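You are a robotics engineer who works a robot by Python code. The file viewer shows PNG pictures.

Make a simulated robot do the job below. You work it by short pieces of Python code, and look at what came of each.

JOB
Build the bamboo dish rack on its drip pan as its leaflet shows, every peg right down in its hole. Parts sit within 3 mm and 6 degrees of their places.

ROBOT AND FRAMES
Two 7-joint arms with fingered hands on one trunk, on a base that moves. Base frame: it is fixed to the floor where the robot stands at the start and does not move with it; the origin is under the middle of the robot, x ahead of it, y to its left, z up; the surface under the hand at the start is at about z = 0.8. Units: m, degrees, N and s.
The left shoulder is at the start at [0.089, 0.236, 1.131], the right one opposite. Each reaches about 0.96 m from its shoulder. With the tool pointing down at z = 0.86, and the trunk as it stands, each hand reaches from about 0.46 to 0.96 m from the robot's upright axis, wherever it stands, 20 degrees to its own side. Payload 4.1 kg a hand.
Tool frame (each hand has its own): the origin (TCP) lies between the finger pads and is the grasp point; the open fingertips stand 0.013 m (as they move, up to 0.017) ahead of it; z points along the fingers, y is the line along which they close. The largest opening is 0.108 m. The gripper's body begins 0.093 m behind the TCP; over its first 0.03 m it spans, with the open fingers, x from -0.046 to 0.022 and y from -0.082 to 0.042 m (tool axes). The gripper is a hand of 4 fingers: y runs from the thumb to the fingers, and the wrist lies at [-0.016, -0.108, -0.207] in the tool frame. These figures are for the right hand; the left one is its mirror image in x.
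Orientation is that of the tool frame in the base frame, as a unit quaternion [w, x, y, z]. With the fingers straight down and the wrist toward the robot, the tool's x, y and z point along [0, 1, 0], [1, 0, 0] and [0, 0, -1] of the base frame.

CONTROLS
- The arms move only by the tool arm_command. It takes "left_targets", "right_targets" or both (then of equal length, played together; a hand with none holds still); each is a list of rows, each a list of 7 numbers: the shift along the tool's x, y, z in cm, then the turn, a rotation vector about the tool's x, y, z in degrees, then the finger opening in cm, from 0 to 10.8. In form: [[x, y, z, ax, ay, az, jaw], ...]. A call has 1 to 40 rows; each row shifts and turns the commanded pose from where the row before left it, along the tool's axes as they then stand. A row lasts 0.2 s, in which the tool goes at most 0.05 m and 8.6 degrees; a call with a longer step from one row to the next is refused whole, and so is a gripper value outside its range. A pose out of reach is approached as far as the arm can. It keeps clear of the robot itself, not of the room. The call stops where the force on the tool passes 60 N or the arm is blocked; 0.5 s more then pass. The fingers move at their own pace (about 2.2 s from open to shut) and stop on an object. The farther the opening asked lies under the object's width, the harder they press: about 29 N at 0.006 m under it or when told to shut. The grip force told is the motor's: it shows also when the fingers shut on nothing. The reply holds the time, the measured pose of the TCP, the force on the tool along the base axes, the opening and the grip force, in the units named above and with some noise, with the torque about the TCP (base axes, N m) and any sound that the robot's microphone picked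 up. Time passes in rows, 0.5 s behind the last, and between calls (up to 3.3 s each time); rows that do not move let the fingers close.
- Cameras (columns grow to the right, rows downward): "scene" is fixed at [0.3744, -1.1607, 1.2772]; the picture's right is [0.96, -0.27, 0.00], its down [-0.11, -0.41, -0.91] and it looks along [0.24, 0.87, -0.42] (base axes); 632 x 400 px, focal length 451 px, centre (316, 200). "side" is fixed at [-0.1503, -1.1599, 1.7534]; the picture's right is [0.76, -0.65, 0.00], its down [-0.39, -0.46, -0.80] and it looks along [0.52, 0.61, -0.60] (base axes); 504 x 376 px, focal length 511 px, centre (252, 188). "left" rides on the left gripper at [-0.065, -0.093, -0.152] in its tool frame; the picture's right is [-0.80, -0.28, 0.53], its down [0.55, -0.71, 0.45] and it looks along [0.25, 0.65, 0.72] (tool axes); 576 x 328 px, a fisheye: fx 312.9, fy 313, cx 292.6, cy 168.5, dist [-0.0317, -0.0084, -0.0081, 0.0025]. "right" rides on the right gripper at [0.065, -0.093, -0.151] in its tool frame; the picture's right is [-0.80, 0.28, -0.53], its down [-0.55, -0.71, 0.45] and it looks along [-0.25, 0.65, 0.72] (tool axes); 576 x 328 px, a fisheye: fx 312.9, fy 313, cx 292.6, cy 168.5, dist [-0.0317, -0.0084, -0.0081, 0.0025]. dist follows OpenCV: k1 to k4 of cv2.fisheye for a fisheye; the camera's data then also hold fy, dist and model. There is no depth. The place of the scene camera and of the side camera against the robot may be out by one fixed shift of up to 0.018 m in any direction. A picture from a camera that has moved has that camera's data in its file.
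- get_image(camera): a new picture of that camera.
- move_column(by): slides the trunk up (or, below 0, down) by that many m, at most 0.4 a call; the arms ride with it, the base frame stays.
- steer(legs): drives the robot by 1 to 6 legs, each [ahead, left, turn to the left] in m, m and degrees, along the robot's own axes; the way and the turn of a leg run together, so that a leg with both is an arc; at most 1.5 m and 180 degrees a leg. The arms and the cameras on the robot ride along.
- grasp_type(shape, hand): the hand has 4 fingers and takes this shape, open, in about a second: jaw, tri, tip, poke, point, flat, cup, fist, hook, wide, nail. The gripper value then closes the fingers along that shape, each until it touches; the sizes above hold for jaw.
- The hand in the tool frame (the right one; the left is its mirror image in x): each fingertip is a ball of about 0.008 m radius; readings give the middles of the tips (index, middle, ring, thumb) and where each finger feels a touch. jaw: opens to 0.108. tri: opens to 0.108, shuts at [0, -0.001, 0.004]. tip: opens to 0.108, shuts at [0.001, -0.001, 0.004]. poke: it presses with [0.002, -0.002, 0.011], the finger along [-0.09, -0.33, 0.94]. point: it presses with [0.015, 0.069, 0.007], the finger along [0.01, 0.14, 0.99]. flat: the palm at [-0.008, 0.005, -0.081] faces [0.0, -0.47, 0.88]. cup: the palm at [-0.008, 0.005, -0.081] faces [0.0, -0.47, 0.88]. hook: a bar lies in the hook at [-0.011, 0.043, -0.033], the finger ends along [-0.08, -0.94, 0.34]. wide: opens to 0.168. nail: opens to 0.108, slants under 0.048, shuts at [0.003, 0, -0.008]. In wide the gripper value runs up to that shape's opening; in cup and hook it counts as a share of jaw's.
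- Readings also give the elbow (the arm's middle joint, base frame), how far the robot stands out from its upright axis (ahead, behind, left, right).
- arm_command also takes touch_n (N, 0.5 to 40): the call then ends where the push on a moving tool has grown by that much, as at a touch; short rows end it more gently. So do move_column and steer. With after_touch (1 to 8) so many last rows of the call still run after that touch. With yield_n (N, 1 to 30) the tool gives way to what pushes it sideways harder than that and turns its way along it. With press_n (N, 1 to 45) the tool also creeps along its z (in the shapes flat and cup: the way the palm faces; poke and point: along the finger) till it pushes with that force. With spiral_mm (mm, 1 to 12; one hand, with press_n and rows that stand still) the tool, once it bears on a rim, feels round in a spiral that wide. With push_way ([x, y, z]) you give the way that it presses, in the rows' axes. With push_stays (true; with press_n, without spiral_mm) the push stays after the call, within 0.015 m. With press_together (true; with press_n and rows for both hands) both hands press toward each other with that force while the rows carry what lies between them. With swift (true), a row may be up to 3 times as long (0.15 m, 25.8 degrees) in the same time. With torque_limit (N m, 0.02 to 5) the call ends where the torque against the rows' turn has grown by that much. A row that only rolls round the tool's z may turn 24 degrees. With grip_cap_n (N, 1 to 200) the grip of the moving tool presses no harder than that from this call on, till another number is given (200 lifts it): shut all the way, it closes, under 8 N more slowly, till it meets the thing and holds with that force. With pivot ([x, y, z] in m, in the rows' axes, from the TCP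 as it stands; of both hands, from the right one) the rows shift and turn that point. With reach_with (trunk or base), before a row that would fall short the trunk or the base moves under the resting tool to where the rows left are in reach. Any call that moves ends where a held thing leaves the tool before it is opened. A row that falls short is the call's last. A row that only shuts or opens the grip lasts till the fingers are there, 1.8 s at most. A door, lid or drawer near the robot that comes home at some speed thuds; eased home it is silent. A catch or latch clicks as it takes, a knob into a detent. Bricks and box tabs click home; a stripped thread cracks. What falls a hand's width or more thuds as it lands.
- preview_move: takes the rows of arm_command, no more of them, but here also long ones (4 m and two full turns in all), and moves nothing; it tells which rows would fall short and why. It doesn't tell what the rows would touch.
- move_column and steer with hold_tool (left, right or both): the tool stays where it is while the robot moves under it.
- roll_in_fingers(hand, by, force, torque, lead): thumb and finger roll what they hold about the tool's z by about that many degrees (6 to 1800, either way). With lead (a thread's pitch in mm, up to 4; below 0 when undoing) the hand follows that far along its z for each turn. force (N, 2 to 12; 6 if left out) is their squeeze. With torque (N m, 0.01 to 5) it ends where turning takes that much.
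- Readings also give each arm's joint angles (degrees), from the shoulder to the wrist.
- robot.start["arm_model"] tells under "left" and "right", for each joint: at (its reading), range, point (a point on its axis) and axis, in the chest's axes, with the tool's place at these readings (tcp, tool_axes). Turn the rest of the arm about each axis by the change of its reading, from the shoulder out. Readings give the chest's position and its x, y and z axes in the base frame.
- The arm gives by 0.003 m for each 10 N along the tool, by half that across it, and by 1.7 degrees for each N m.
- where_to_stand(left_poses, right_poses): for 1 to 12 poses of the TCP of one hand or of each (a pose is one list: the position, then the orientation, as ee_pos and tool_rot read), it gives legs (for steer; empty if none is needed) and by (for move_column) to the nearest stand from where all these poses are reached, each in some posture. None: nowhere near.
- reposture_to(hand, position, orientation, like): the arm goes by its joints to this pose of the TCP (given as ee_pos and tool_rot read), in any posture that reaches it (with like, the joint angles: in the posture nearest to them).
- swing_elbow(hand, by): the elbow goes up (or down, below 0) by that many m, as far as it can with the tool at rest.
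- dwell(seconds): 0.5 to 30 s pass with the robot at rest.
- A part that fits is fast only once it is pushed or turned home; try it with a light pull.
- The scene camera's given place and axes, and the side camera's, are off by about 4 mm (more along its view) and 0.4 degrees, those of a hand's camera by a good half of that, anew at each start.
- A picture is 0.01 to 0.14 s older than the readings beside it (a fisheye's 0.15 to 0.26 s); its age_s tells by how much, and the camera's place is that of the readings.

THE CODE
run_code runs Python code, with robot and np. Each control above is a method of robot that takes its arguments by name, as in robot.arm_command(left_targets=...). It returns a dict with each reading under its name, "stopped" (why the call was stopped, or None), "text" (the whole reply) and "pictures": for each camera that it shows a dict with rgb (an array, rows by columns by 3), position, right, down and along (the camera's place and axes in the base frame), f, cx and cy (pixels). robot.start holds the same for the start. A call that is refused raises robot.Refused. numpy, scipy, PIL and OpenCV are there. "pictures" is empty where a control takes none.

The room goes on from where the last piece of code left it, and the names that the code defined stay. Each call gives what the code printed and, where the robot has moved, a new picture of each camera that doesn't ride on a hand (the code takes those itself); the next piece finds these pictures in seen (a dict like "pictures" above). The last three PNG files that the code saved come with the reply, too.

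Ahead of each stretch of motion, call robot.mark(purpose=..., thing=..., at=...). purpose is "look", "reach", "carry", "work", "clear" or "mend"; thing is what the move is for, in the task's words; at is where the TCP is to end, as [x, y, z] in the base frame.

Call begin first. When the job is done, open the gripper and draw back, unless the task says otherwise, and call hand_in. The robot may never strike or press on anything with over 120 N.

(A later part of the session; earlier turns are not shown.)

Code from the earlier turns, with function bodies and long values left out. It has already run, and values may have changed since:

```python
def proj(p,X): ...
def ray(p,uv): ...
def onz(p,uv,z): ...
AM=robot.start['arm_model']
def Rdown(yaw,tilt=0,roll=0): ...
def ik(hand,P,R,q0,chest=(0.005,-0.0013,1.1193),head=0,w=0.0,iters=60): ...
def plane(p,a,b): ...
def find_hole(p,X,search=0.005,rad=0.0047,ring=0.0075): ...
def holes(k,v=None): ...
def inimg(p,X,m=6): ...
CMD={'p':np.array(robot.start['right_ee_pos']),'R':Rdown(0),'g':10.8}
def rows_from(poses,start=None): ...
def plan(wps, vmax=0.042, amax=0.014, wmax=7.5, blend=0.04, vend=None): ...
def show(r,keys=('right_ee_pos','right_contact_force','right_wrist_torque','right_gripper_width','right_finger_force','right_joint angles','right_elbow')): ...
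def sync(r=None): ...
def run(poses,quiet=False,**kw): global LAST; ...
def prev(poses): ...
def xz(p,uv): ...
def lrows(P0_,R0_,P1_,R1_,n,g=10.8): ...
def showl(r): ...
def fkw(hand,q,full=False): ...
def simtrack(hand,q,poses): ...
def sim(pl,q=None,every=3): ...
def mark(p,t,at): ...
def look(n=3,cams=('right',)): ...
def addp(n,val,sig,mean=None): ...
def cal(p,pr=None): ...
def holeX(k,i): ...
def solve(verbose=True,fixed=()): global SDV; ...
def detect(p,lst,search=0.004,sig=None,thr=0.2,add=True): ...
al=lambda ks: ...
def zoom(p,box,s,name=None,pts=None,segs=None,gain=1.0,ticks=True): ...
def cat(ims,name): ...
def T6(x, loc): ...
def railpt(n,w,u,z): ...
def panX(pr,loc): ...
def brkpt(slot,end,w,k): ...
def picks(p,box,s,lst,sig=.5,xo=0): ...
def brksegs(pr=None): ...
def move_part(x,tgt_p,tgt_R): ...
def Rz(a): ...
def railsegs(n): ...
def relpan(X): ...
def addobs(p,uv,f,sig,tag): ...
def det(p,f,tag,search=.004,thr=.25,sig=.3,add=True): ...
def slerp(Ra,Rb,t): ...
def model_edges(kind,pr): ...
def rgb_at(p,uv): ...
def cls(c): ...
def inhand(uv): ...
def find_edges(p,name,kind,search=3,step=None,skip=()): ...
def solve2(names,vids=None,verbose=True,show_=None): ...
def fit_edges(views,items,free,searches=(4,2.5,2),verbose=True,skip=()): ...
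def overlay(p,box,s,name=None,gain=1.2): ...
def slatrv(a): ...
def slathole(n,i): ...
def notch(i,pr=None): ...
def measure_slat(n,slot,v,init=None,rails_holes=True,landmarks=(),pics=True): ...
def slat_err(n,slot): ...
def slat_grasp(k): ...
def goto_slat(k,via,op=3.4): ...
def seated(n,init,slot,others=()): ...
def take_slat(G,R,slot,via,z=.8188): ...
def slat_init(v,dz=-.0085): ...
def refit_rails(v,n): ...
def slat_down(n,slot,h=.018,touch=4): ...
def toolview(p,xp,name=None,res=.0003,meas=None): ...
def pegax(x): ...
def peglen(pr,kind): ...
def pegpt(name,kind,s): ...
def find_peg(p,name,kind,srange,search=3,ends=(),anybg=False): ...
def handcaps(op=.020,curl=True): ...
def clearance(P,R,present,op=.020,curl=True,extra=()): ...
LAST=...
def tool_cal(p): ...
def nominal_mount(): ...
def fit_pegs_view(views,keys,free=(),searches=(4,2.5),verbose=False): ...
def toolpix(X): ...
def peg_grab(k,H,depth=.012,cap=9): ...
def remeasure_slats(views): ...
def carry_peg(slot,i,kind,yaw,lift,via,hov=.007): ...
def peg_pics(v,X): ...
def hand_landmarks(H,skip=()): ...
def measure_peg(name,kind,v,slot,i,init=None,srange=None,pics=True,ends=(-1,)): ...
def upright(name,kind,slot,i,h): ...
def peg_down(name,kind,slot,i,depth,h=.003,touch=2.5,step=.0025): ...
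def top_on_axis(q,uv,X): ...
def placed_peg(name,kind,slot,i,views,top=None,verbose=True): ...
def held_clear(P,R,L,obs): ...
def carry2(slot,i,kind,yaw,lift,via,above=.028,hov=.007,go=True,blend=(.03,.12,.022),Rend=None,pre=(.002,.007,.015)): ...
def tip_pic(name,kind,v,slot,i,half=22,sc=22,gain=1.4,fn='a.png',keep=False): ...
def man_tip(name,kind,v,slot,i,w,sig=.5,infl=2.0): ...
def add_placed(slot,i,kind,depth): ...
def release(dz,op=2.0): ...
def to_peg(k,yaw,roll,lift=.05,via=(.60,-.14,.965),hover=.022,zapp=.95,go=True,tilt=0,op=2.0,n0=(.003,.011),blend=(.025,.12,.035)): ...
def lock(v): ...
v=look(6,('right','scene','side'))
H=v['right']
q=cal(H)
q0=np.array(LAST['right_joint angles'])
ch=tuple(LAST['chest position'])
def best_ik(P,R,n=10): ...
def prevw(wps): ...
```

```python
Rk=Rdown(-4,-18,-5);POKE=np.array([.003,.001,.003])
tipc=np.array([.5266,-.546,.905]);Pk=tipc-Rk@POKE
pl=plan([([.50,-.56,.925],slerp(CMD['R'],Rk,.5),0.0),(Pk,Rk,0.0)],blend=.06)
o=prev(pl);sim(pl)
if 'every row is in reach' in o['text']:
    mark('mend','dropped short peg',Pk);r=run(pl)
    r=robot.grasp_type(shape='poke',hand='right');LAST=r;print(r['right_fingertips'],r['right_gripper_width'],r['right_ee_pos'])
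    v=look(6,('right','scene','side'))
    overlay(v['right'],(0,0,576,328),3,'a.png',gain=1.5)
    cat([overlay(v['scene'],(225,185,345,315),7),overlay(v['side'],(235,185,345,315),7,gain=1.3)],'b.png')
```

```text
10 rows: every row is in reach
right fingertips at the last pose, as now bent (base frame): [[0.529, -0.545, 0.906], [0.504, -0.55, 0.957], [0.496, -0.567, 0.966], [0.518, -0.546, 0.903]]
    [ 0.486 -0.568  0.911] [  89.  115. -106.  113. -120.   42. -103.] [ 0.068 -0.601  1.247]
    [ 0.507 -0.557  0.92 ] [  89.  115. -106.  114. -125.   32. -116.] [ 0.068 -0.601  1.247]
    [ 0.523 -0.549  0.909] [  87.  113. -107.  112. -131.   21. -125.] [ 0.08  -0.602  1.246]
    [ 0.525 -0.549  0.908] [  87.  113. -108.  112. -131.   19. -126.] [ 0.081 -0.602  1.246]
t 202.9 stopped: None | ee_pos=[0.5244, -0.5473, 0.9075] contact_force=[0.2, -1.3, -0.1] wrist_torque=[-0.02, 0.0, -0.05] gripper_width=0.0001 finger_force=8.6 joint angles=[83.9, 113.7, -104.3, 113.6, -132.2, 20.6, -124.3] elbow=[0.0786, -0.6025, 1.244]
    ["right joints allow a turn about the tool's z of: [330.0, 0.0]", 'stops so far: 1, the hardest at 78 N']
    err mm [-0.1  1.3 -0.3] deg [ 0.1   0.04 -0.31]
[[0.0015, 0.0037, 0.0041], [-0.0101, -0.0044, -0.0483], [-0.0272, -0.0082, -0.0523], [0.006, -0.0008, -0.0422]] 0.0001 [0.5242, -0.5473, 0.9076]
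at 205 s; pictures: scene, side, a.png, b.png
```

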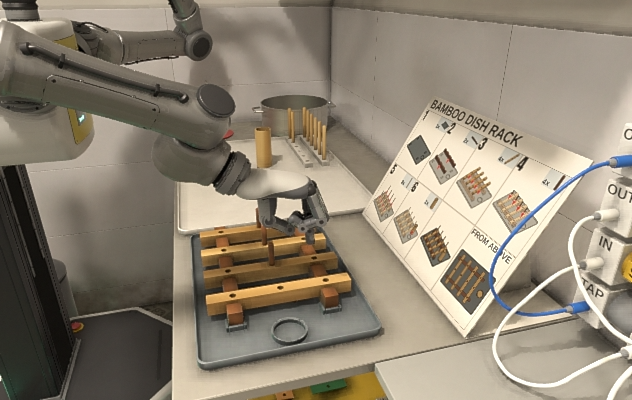

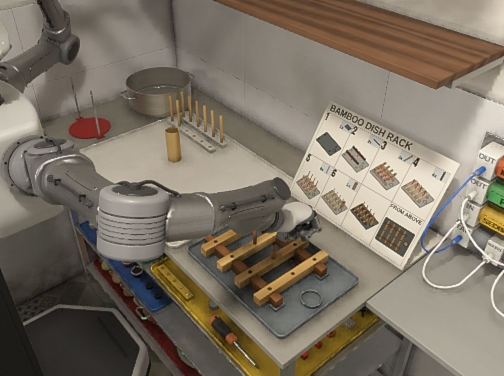

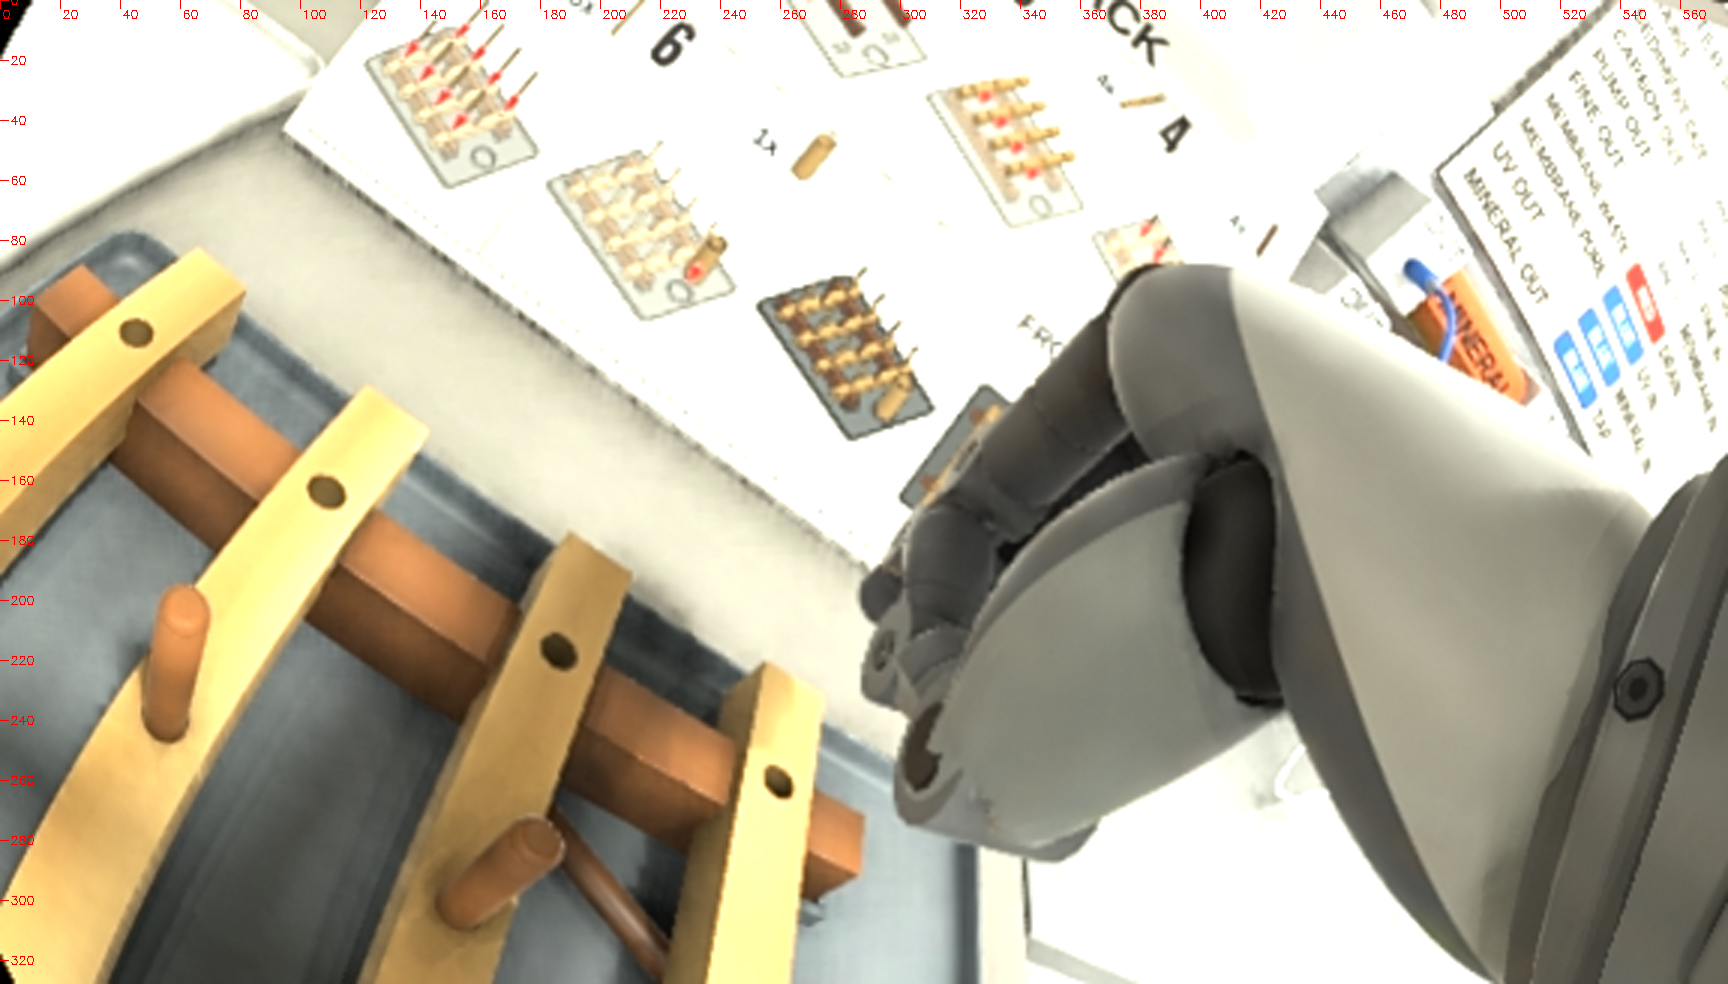

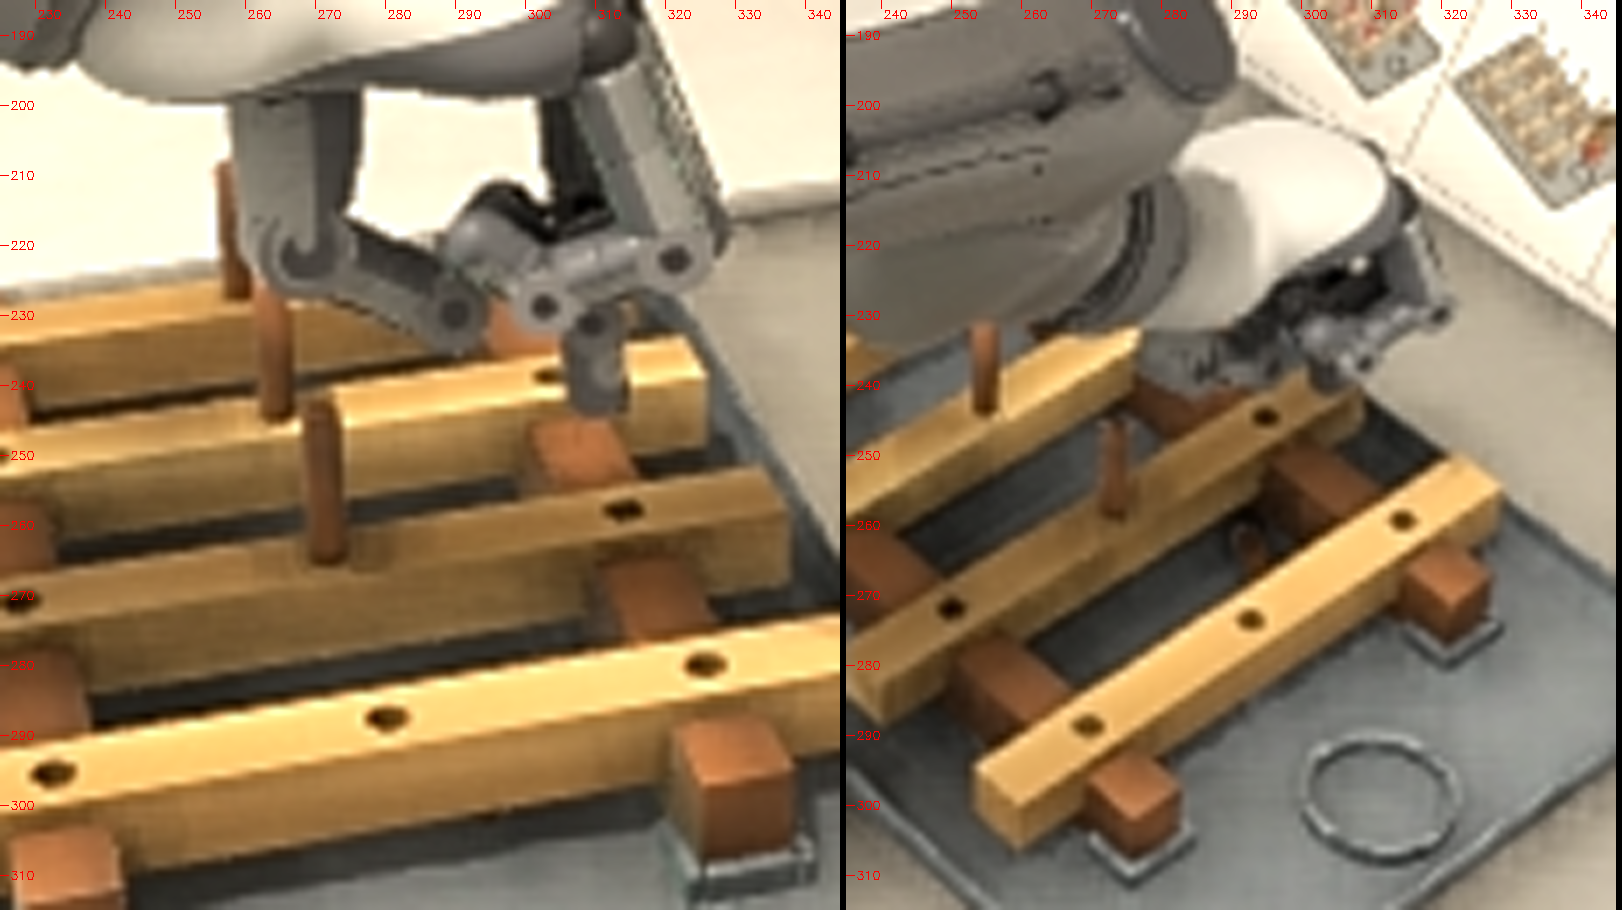

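```python
H=v['right'];print(hand_landmarks(H));solve2([],[H['id']],True)
t,Rt=tool_cal(H);print(t,H['meas'][0],CMD['p'])
def on_tool_plane(view,uv,xt,t,Rt):
    q=cal(view);d=ray(q,uv);d=d[1] if isinstance(d,tuple) else d
    o=q['position'];s=(xt-Rt[:,0]@(o-t))/(Rt[:,0]@d);X=o+s*d;return np.round(Rt.T@(X-t),4),np.round(X,4)
S=v['scene']
for nm,uv,xt in(('thumb mcp',(267,222),-.008),('thumb ip',(290,229.5),-.003),('thumb ip bottom',(290,235.5),-.003),('ring pip',(321.5,222),-.038),('ring dip',(302.5,229),-.036),('ring dip bottom',(302.5,232.5),-.036),('index dip',(309.5,231),-.005),('index tip bottom',(310,244.5),.001),('ring mcp',(312,190),-.034)):
    print(nm,*on_tool_plane(S,uv,xt,t,Rt))
for k,tp in enumerate(H['tips']): print(k,np.round(t+Rt@tp,4),np.round(proj(cal(S),t+Rt@tp),1))
overlay(S,(250,180,340,255),14,'a.png',gain=1.2)
```

```text
3
chi2 0.4 n 6
   v128 [-0.0002  0.0008 -0.0005  0.0113  0.0123  0.0148] +- [0.0004 0.0003 0.0005 0.0757 0.0763 0.072 ]
[ 0.5236 -0.547   0.9089] [ 0.5242 -0.5473  0.9076] [ 0.5245 -0.5486  0.9078]
thumb mcp [-0.008  -0.0455 -0.0573] [ 0.4624 -0.5467  0.9499]
thumb ip [-0.003  -0.0176 -0.029 ] [ 0.4979 -0.546   0.9313]
thumb ip bottom [-0.003  -0.0211 -0.0194] [ 0.4975 -0.5469  0.9211]
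ring pip [-0.038   0.0305 -0.0372] [ 0.5385 -0.582   0.9569]
ring dip [-0.036   0.0004 -0.0372] [ 0.5101 -0.5787  0.9476]
ring dip bottom [-0.036  -0.0015 -0.0319] [ 0.5099 -0.5792  0.9419]
index dip [-0.005   0.0099 -0.015 ] [ 0.5281 -0.5507  0.9266]
index tip bottom [0.001  0.003  0.0105] [ 0.5297 -0.5472  0.8998]
ring mcp [-0.034   0.034  -0.0886] [ 0.5267 -0.5727  1.0064]
0 [ 0.5285 -0.5461  0.9061] [309.1 240.9]
1 [ 0.5041 -0.5516  0.9543] [294.3 217.5]
2 [ 0.498  -0.5679  0.9584] [292.8 220.3]
3 [ 0.5106 -0.5364  0.9481] [296.3 216.2]
at 205 s; pictures: a.png
```

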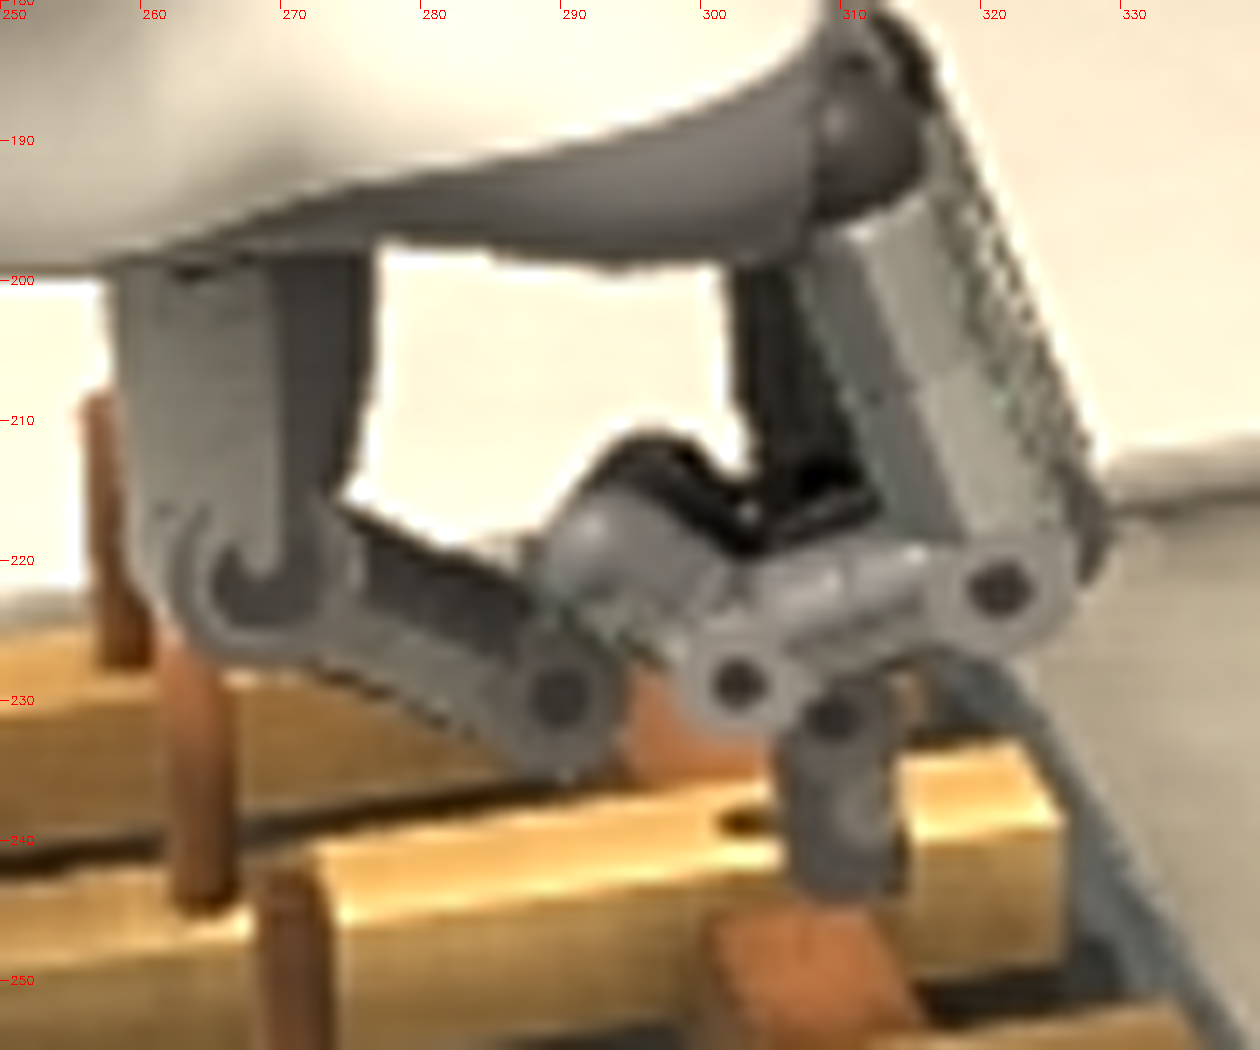

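```python
q=cal(H)
print([np.round(onz(q,u,.8115),4) for u in((193,282),(218,317))])
tip_now=t+Rt@H['tips'][0];p0=CMD['p'].copy();R=CMD['R'];gg=CMD['g']
dA=np.array([.5270,-.5455,.8185])-tip_now
pl=plan([(p0+[dA[0],dA[1],-.04],R,gg)],vmax=.02,amax=.008)
mark('mend','dropped short peg',p0+dA);r=run(pl,quiet=True)
pl=[(p0+dA+[0,0,dz],R,gg) for dz in np.linspace(.043,0,10)]
r=run(pl,touch_n=3)
if not r['stopped']:
    p1=CMD['p'].copy()
    pl=[(p1+[-dx,0,0],R,gg) for dx in np.r_[.002,np.linspace(.005,.036,9)]]
    mark('mend','dropped short peg',pl[-1][0]);r=run(pl+[pl[-1]],touch_n=3);print(r.get('right_touch'))
v=look(6,('right','scene','side'))
overlay(v['right'],(0,0,576,328),3,'a.png',gain=1.5)
cat([overlay(v['scene'],(225,205,345,335),7),overlay(v['side'],(235,195,345,325),7,gain=1.3)],'b.png')
```

```text
[array([ 0.5208, -0.5321,  0.8115]), array([ 0.5016, -0.5599,  0.8115])]
t 208.3 stopped: None | ee_pos=[0.5229, -0.546, 0.8217] contact_force=[-0.7, 0.5, 0.1] wrist_torque=[0.0, 0.02, 0.01] gripper_width=0.0001 finger_force=0.1 joint angles=[50.6, 105.7, -79.8, 115.8, -165.3, 24.1, -91.2] elbow=[0.1206, -0.6089, 1.2206]
    ["right joints allow a turn about the tool's z of: [340.0, -10.0]", 'stops so far: 1, the hardest at 78 N']
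    err mm [-0.2  2.1  1.5] deg [ 0.08 -0.01  0.35]
t 210.9 stopped: None | ee_pos=[0.4871, -0.5446, 0.8217] contact_force=[0.4, -0.2, -0.4] wrist_torque=[0.0, 0.02, -0.02] gripper_width=0.0001 finger_force=0.1 joint angles=[-27.9, 107.2, -1.3, 117.5, -165.4, 24.2, -90.8] elbow=[0.0842, -0.6088, 1.2201]
    ["right joints allow a turn about the tool's z of: [360.0, -10.0]", 'stops so far: 1, the hardest at 78 N']
    err mm [0.  3.5 1.5] deg [-0.08 -0.    0.32]
None
at 211 s; pictures: scene, side, a.png, b.png
```

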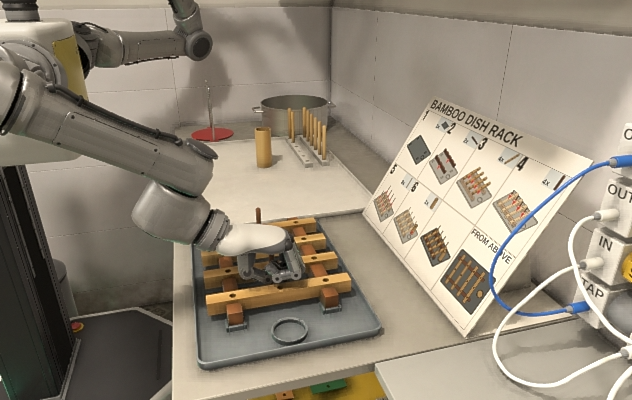

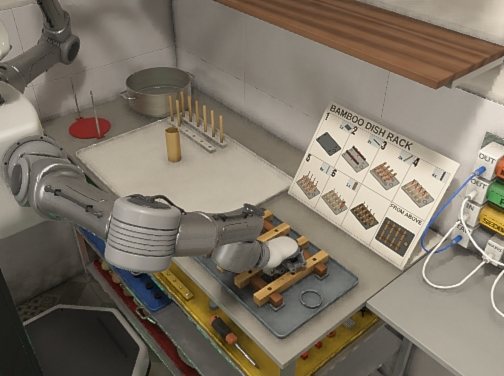

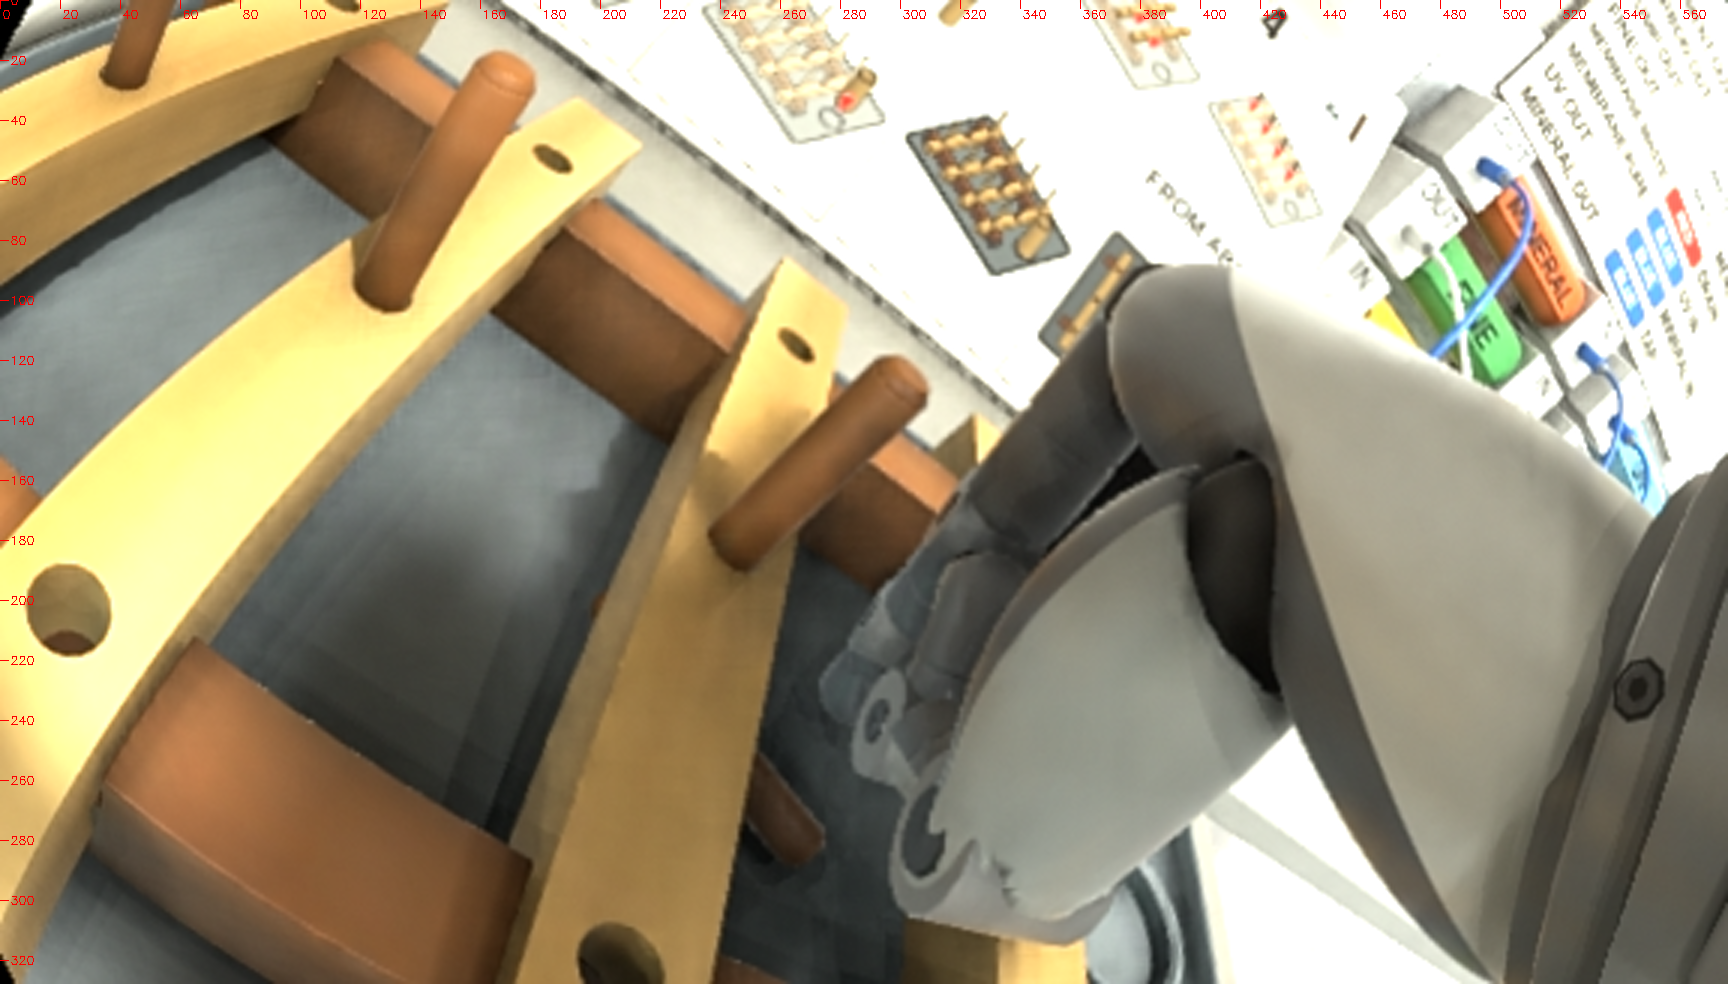

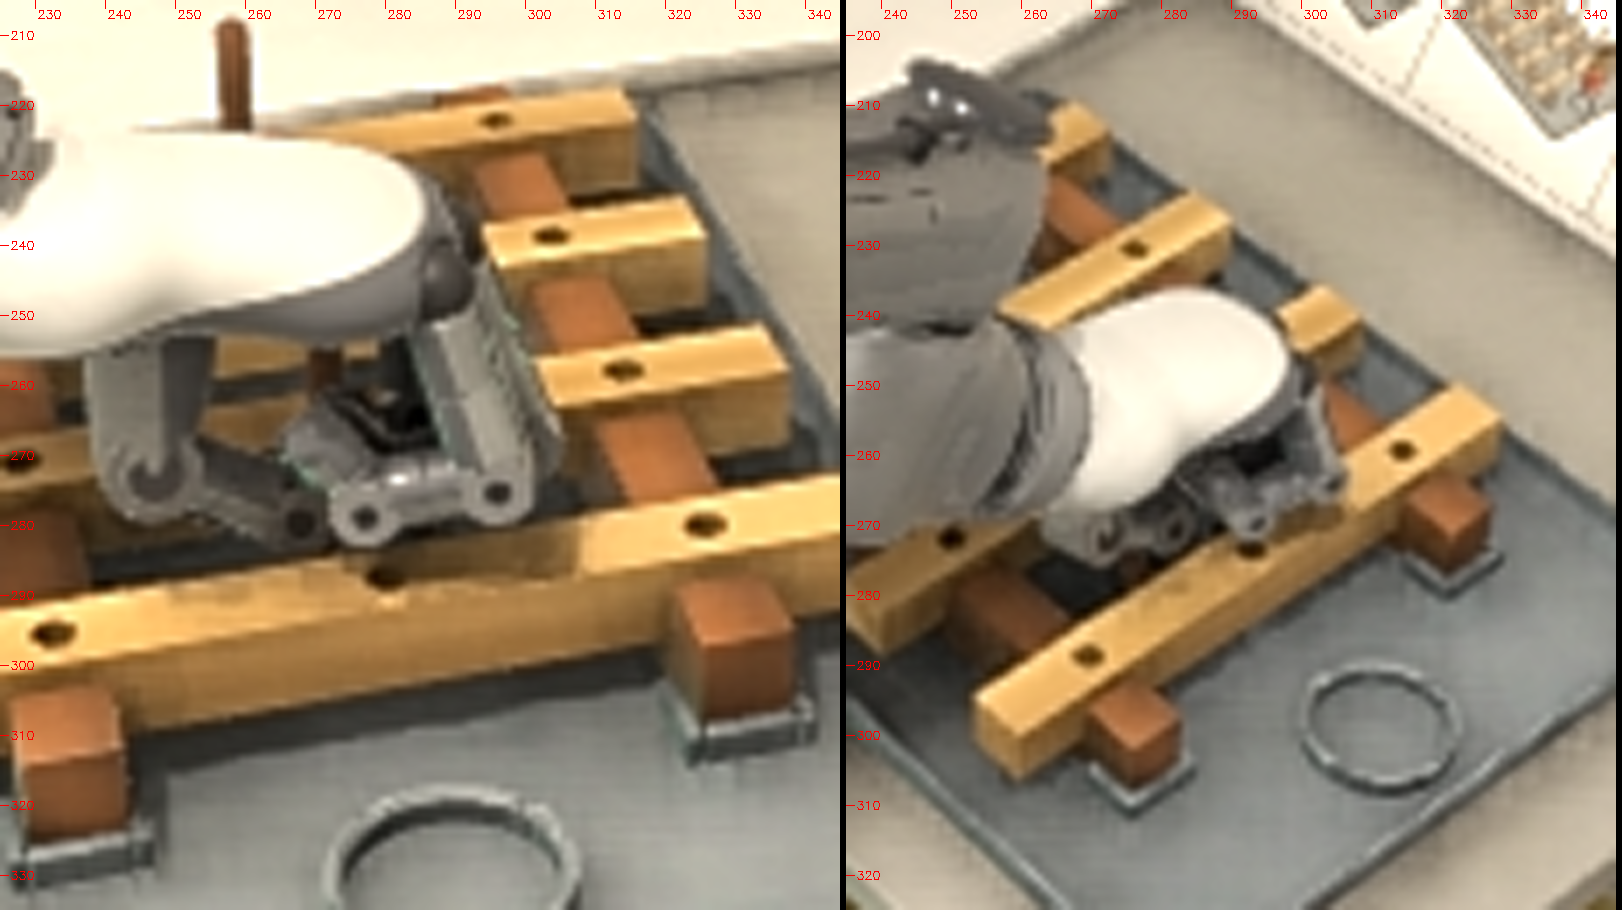

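```python
H=v['right'];print(hand_landmarks(H));solve2([],[H['id']],True);q=cal(H)
t,Rt=tool_cal(H);print(t,H['meas'][0],CMD['p'],t+Rt@H['tips'][0])
overlay(H,(180,180,300,310),9,'a.png',gain=2.6)
for u in((268,283),(252,262),(200,201)): print(np.round(onz(q,u,.8115),4))
print(np.round(onz(cal(v['side']),(276,276),.8115),4))
```

```text
3
chi2 1.2 n 6
   v131 [ 0.0003  0.0001 -0.0005 -0.0663  0.0153  0.0323] +- [0.0003 0.0002 0.0002 0.0598 0.0755 0.0745]
[ 0.4871 -0.5464  0.8214] [ 0.4871 -0.5446  0.8217] [ 0.4871 -0.5481  0.8202] [ 0.489  -0.5433  0.8186]
[ 0.4516 -0.5428  0.8115]
[ 0.4594 -0.5307  0.8115]
[ 0.4778 -0.4915  0.8115]
[ 0.4589 -0.5294  0.8115]
at 211 s; pictures: a.png
```

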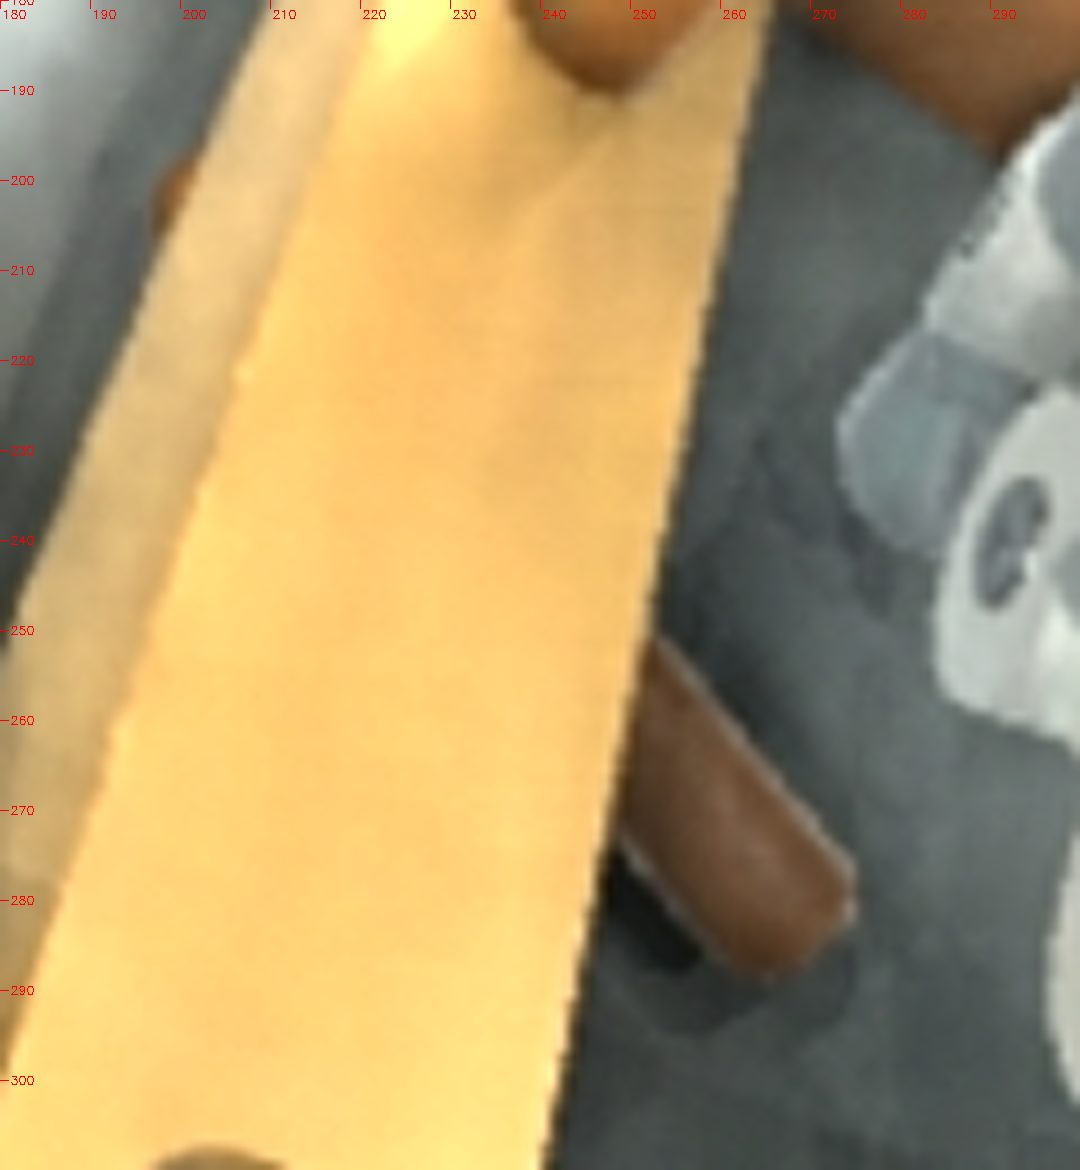

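```python
Rn=Rdown(-14,0,-10);p0=CMD['p'].copy();R0=CMD['R']
Ph=np.array([.458,-.540,.895])
pl=plan([(p0+[0,0,.045],R0,0.0),(Ph,Rn,0.0)],blend=.02,vmax=.035)
o=prev(pl);sim(pl)
if 'every row is in reach' in o['text']:
    mark('mend','dropped short peg',Ph);r=run(pl)
    r=robot.grasp_type(shape='nail',hand='right');LAST=r;print(r['right_fingertips'],r['right_gripper_width'],r['right_ee_pos'])
    Ph2=Ph-[0,0,.025]
    r=run([(Ph-[0,0,.008],Rn,2.0),(Ph-[0,0,.018],Rn,2.0),(Ph2,Rn,2.0)]+[(Ph2,Rn,2.0)]*7);print(r['right_fingertips'])
    v=look(6,('right','scene','side'))
    overlay(v['right'],(0,0,576,328),3,'a.png',gain=1.5)
    cat([overlay(v['scene'],(215,195,335,325),7),overlay(v['side'],(225,195,335,325),7,gain=1.3)],'b.png')
```

```text
7 rows: every row is in reach
right fingertips at the last pose, as now bent (base frame): [[0.458, -0.536, 0.893], [0.453, -0.538, 0.948], [0.446, -0.552, 0.96], [0.457, -0.524, 0.938]]
    [ 0.482 -0.547  0.871] [ -25.  127.  -10.  122. -173.   25.  -64.] [ 0.141 -0.555  1.325]
    [ 0.46  -0.541  0.893] [ -32.  151.  -10.  119. -153.   17.  -59.] [ 0.223 -0.447  1.401]
    [ 0.458 -0.54   0.895] [ -33.  153.  -11.  119. -151.   15.  -58.] [ 0.232 -0.433  1.406]
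t 212.7 stopped: None | ee_pos=[0.4572, -0.5382, 0.8948] contact_force=[0.5, 0.1, -0.4] wrist_torque=[0.02, 0.0, -0.01] gripper_width=0.0001 finger_force=0.1 joint angles=[-49.6, 103.6, 38.5, 113.4, -113.9, 51.0, -135.5] elbow=[0.068, -0.6104, 1.2229]
    ["right joints allow a turn about the tool's z of: [140.0, -20.0]", 'stops so far: 1, the hardest at 78 N']
    err mm [-0.8  1.8 -0.2] deg [0.13 0.16 0.21]
[[0.0001, 0.0572, 0.0049], [-0.0102, -0.0036, -0.0508], [-0.0275, -0.007, -0.0594], [-0.0072, -0.0585, 0.0033]] 0.1021 [0.4573, -0.5381, 0.8949]
t 216.1 stopped: None | ee_pos=[0.4581, -0.5391, 0.8714] contact_force=[-0.2, 0.4, 0.8] wrist_torque=[0.01, 0.0, -0.02] gripper_width=0.0217 finger_force=0.1 joint angles=[-45.4, 106.4, 29.3, 113.4, -117.3, 46.8, -130.4] elbow=[0.0775, -0.6056, 1.2313]
    ["right joints allow a turn about the tool's z of: [110.0, -20.0]", 'stops so far: 1, the hardest at 78 N']
    err mm [0.1 0.9 1.4] deg [0.04 0.09 0.22]
[[0.0016, 0.0187, -0.0088], [-0.009, -0.0051, -0.0507], [-0.0277, -0.008, -0.0599], [0.0017, -0.0194, -0.0097]]
at 216 s; pictures: scene, side, a.png, b.png
```

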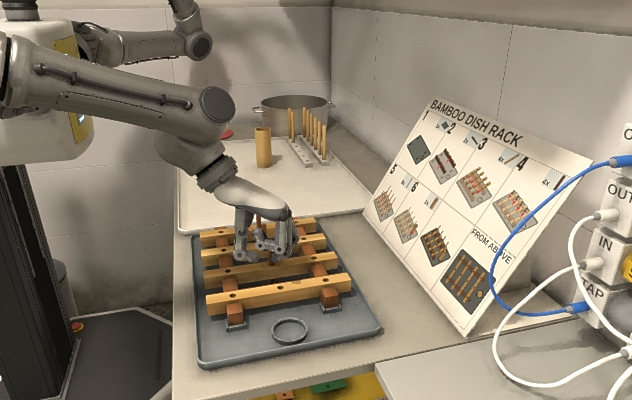

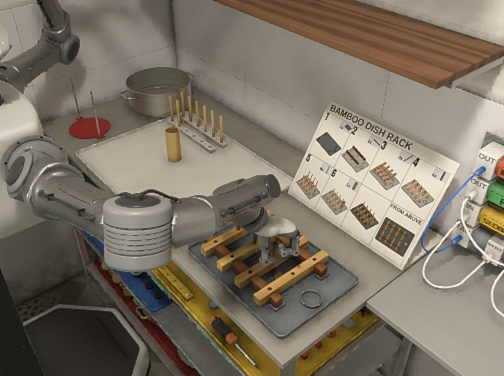

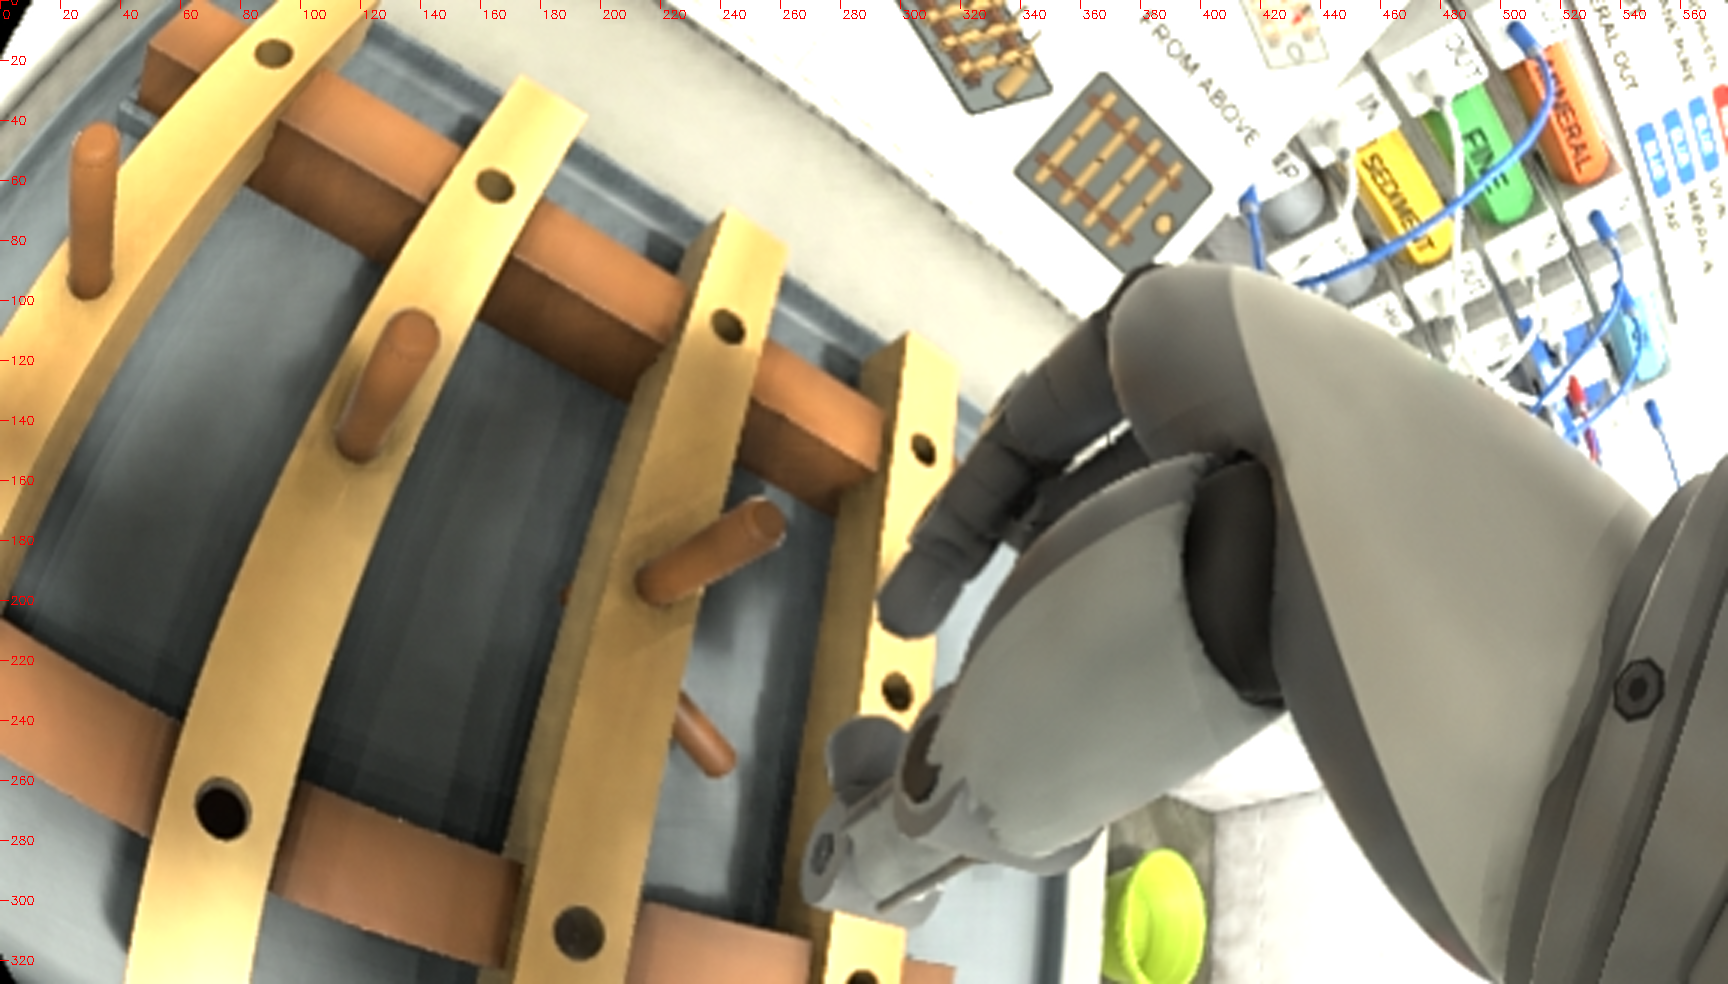

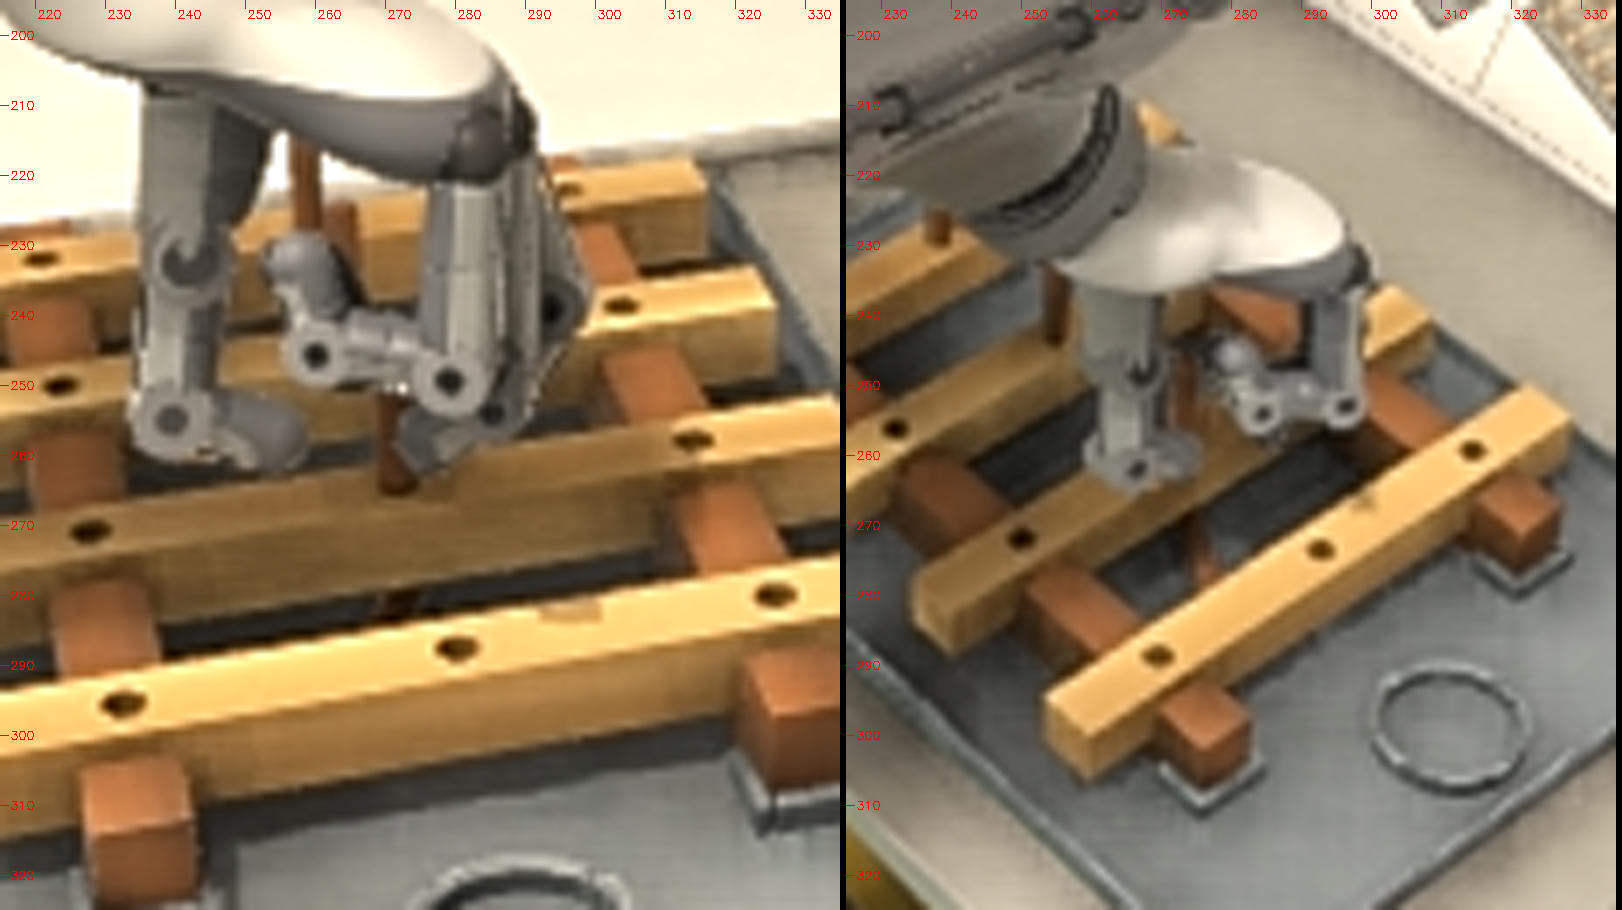

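```python
H=v['right'];print(hand_landmarks(H));solve2([],[H['id']],True);q=cal(H)
t,Rt=tool_cal(H);print(t,H['meas'][0],CMD['p'])
S=v['scene'];D_=v['side']
def tri2(u1,u2):
    A=np.zeros((3,3));b=np.zeros(3)
    for vw,u in((S,u1),(D_,u2)):
        q=cal(vw);d=ray(q,u);d=d[1] if isinstance(d,tuple) else d;d=d/np.linalg.norm(d);M=np.eye(3)-np.outer(d,d);A+=M;b+=M@q['position']
    X=np.linalg.solve(A,b);return np.round(Rt.T@(X-t),4),np.round(X,4)
for nm,u1,u2 in(('thumb mcp',(241.5,232),(267,248.3)),('thumb ip',(239,254.5),(266,261.7)),('ring pip',(278.7,249),(296,252.5)),('ring dip',(259.6,245.3),(284,253.7))):
    print(nm,*tri2(u1,u2))
for nm,uv,xt in(('thumb mcp',(241.5,232),-.009),('thumb ip',(239,254.5),-.007),('thumb ip bottom',(239,260.5),-.003),('thumb ip outer',(233,255),-.003),('thumb tip bottom',(254,262.3),.001),('ring pip',(278.7,249),-.038),('ring pip bottom',(278.7,254),-.038),('ring dip',(259.6,245.3),-.036),('index dip',(285,253.5),-.002),('index pip',(293,238.5),.002),('index pip outer',(299,239),.008),('index tip bottom',(275,262.7),.001)):
    print(nm,*on_tool_plane(S,uv,xt,t,Rt))
for k,tp in enumerate(H['tips']): print(k,np.round(t+Rt@tp,4),np.round(proj(cal(S),t+Rt@tp),1))
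for u in((241.5,255.5),(226,236),(189,199)): print(np.round(onz(q,u,.8115),4))
overlay(S,(225,200,305,272),14,'a.png',gain=1.2)
overlay(H,(180,185,260,270),12,'b.png',gain=2)
```

```text
5
chi2 5.8 n 10
   v134 [ 0.0001  0.0006 -0.0004 -0.0428  0.0534  0.0809] +- [0.0003 0.0003 0.0003 0.0694 0.0728 0.0621]
[ 0.4572 -0.5386  0.8712] [ 0.4581 -0.5391  0.8714] [ 0.458 -0.54   0.87 ]
thumb mcp [-0.0109 -0.0342 -0.0573] [ 0.424  -0.5313  0.9297]
thumb ip [-0.0111 -0.0394 -0.0207] [ 0.4172 -0.5364  0.8937]
ring pip [-0.0408  0.0248 -0.0407] [ 0.4736 -0.5767  0.9182]
ring dip [-0.0358 -0.0041 -0.0451] [ 0.4469 -0.5644  0.9218]
thumb mcp [-0.009  -0.0342 -0.0571] [ 0.4244 -0.5295  0.9291]
thumb ip [-0.007  -0.0401 -0.0189] [ 0.4174 -0.5326  0.8912]
thumb ip bottom [-0.003  -0.0412 -0.0071] [ 0.4168 -0.5305  0.8789]
thumb ip outer [-0.003  -0.0502 -0.0166] [ 0.4084 -0.5267  0.8883]
thumb tip bottom [ 0.001  -0.0179 -0.002 ] [ 0.4401 -0.533   0.873 ]
ring pip [-0.038   0.0244 -0.0393] [ 0.4738 -0.5742  0.9163]
ring pip bottom [-0.038   0.0242 -0.0312] [ 0.4733 -0.5755  0.9084]
ring dip [-0.036  -0.0043 -0.0448] [ 0.4467 -0.5645  0.9216]
index dip [-0.002   0.0323 -0.0175] [ 0.4888 -0.5452  0.8886]
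index pip [ 0.002   0.0453 -0.0413] [ 0.5035 -0.5405  0.9113]
index pip outer [ 0.008   0.0548 -0.0381] [ 0.514  -0.5376  0.9071]
index tip bottom [ 0.001   0.0157 -0.0007] [ 0.4727 -0.5412  0.8717]
0 [ 0.4761 -0.54    0.8795] [276.7 257.9]
1 [ 0.4524 -0.5375  0.9227] [260.4 235.6]
2 [ 0.4457 -0.5532  0.935 ] [257.3 234. ]
3 [ 0.4392 -0.5307  0.8805] [252.9 257.7]
[ 0.4514 -0.5437  0.8115]
[ 0.4616 -0.5277  0.8115]
[ 0.4768 -0.4922  0.8115]
at 216 s; pictures: a.png, b.png
```

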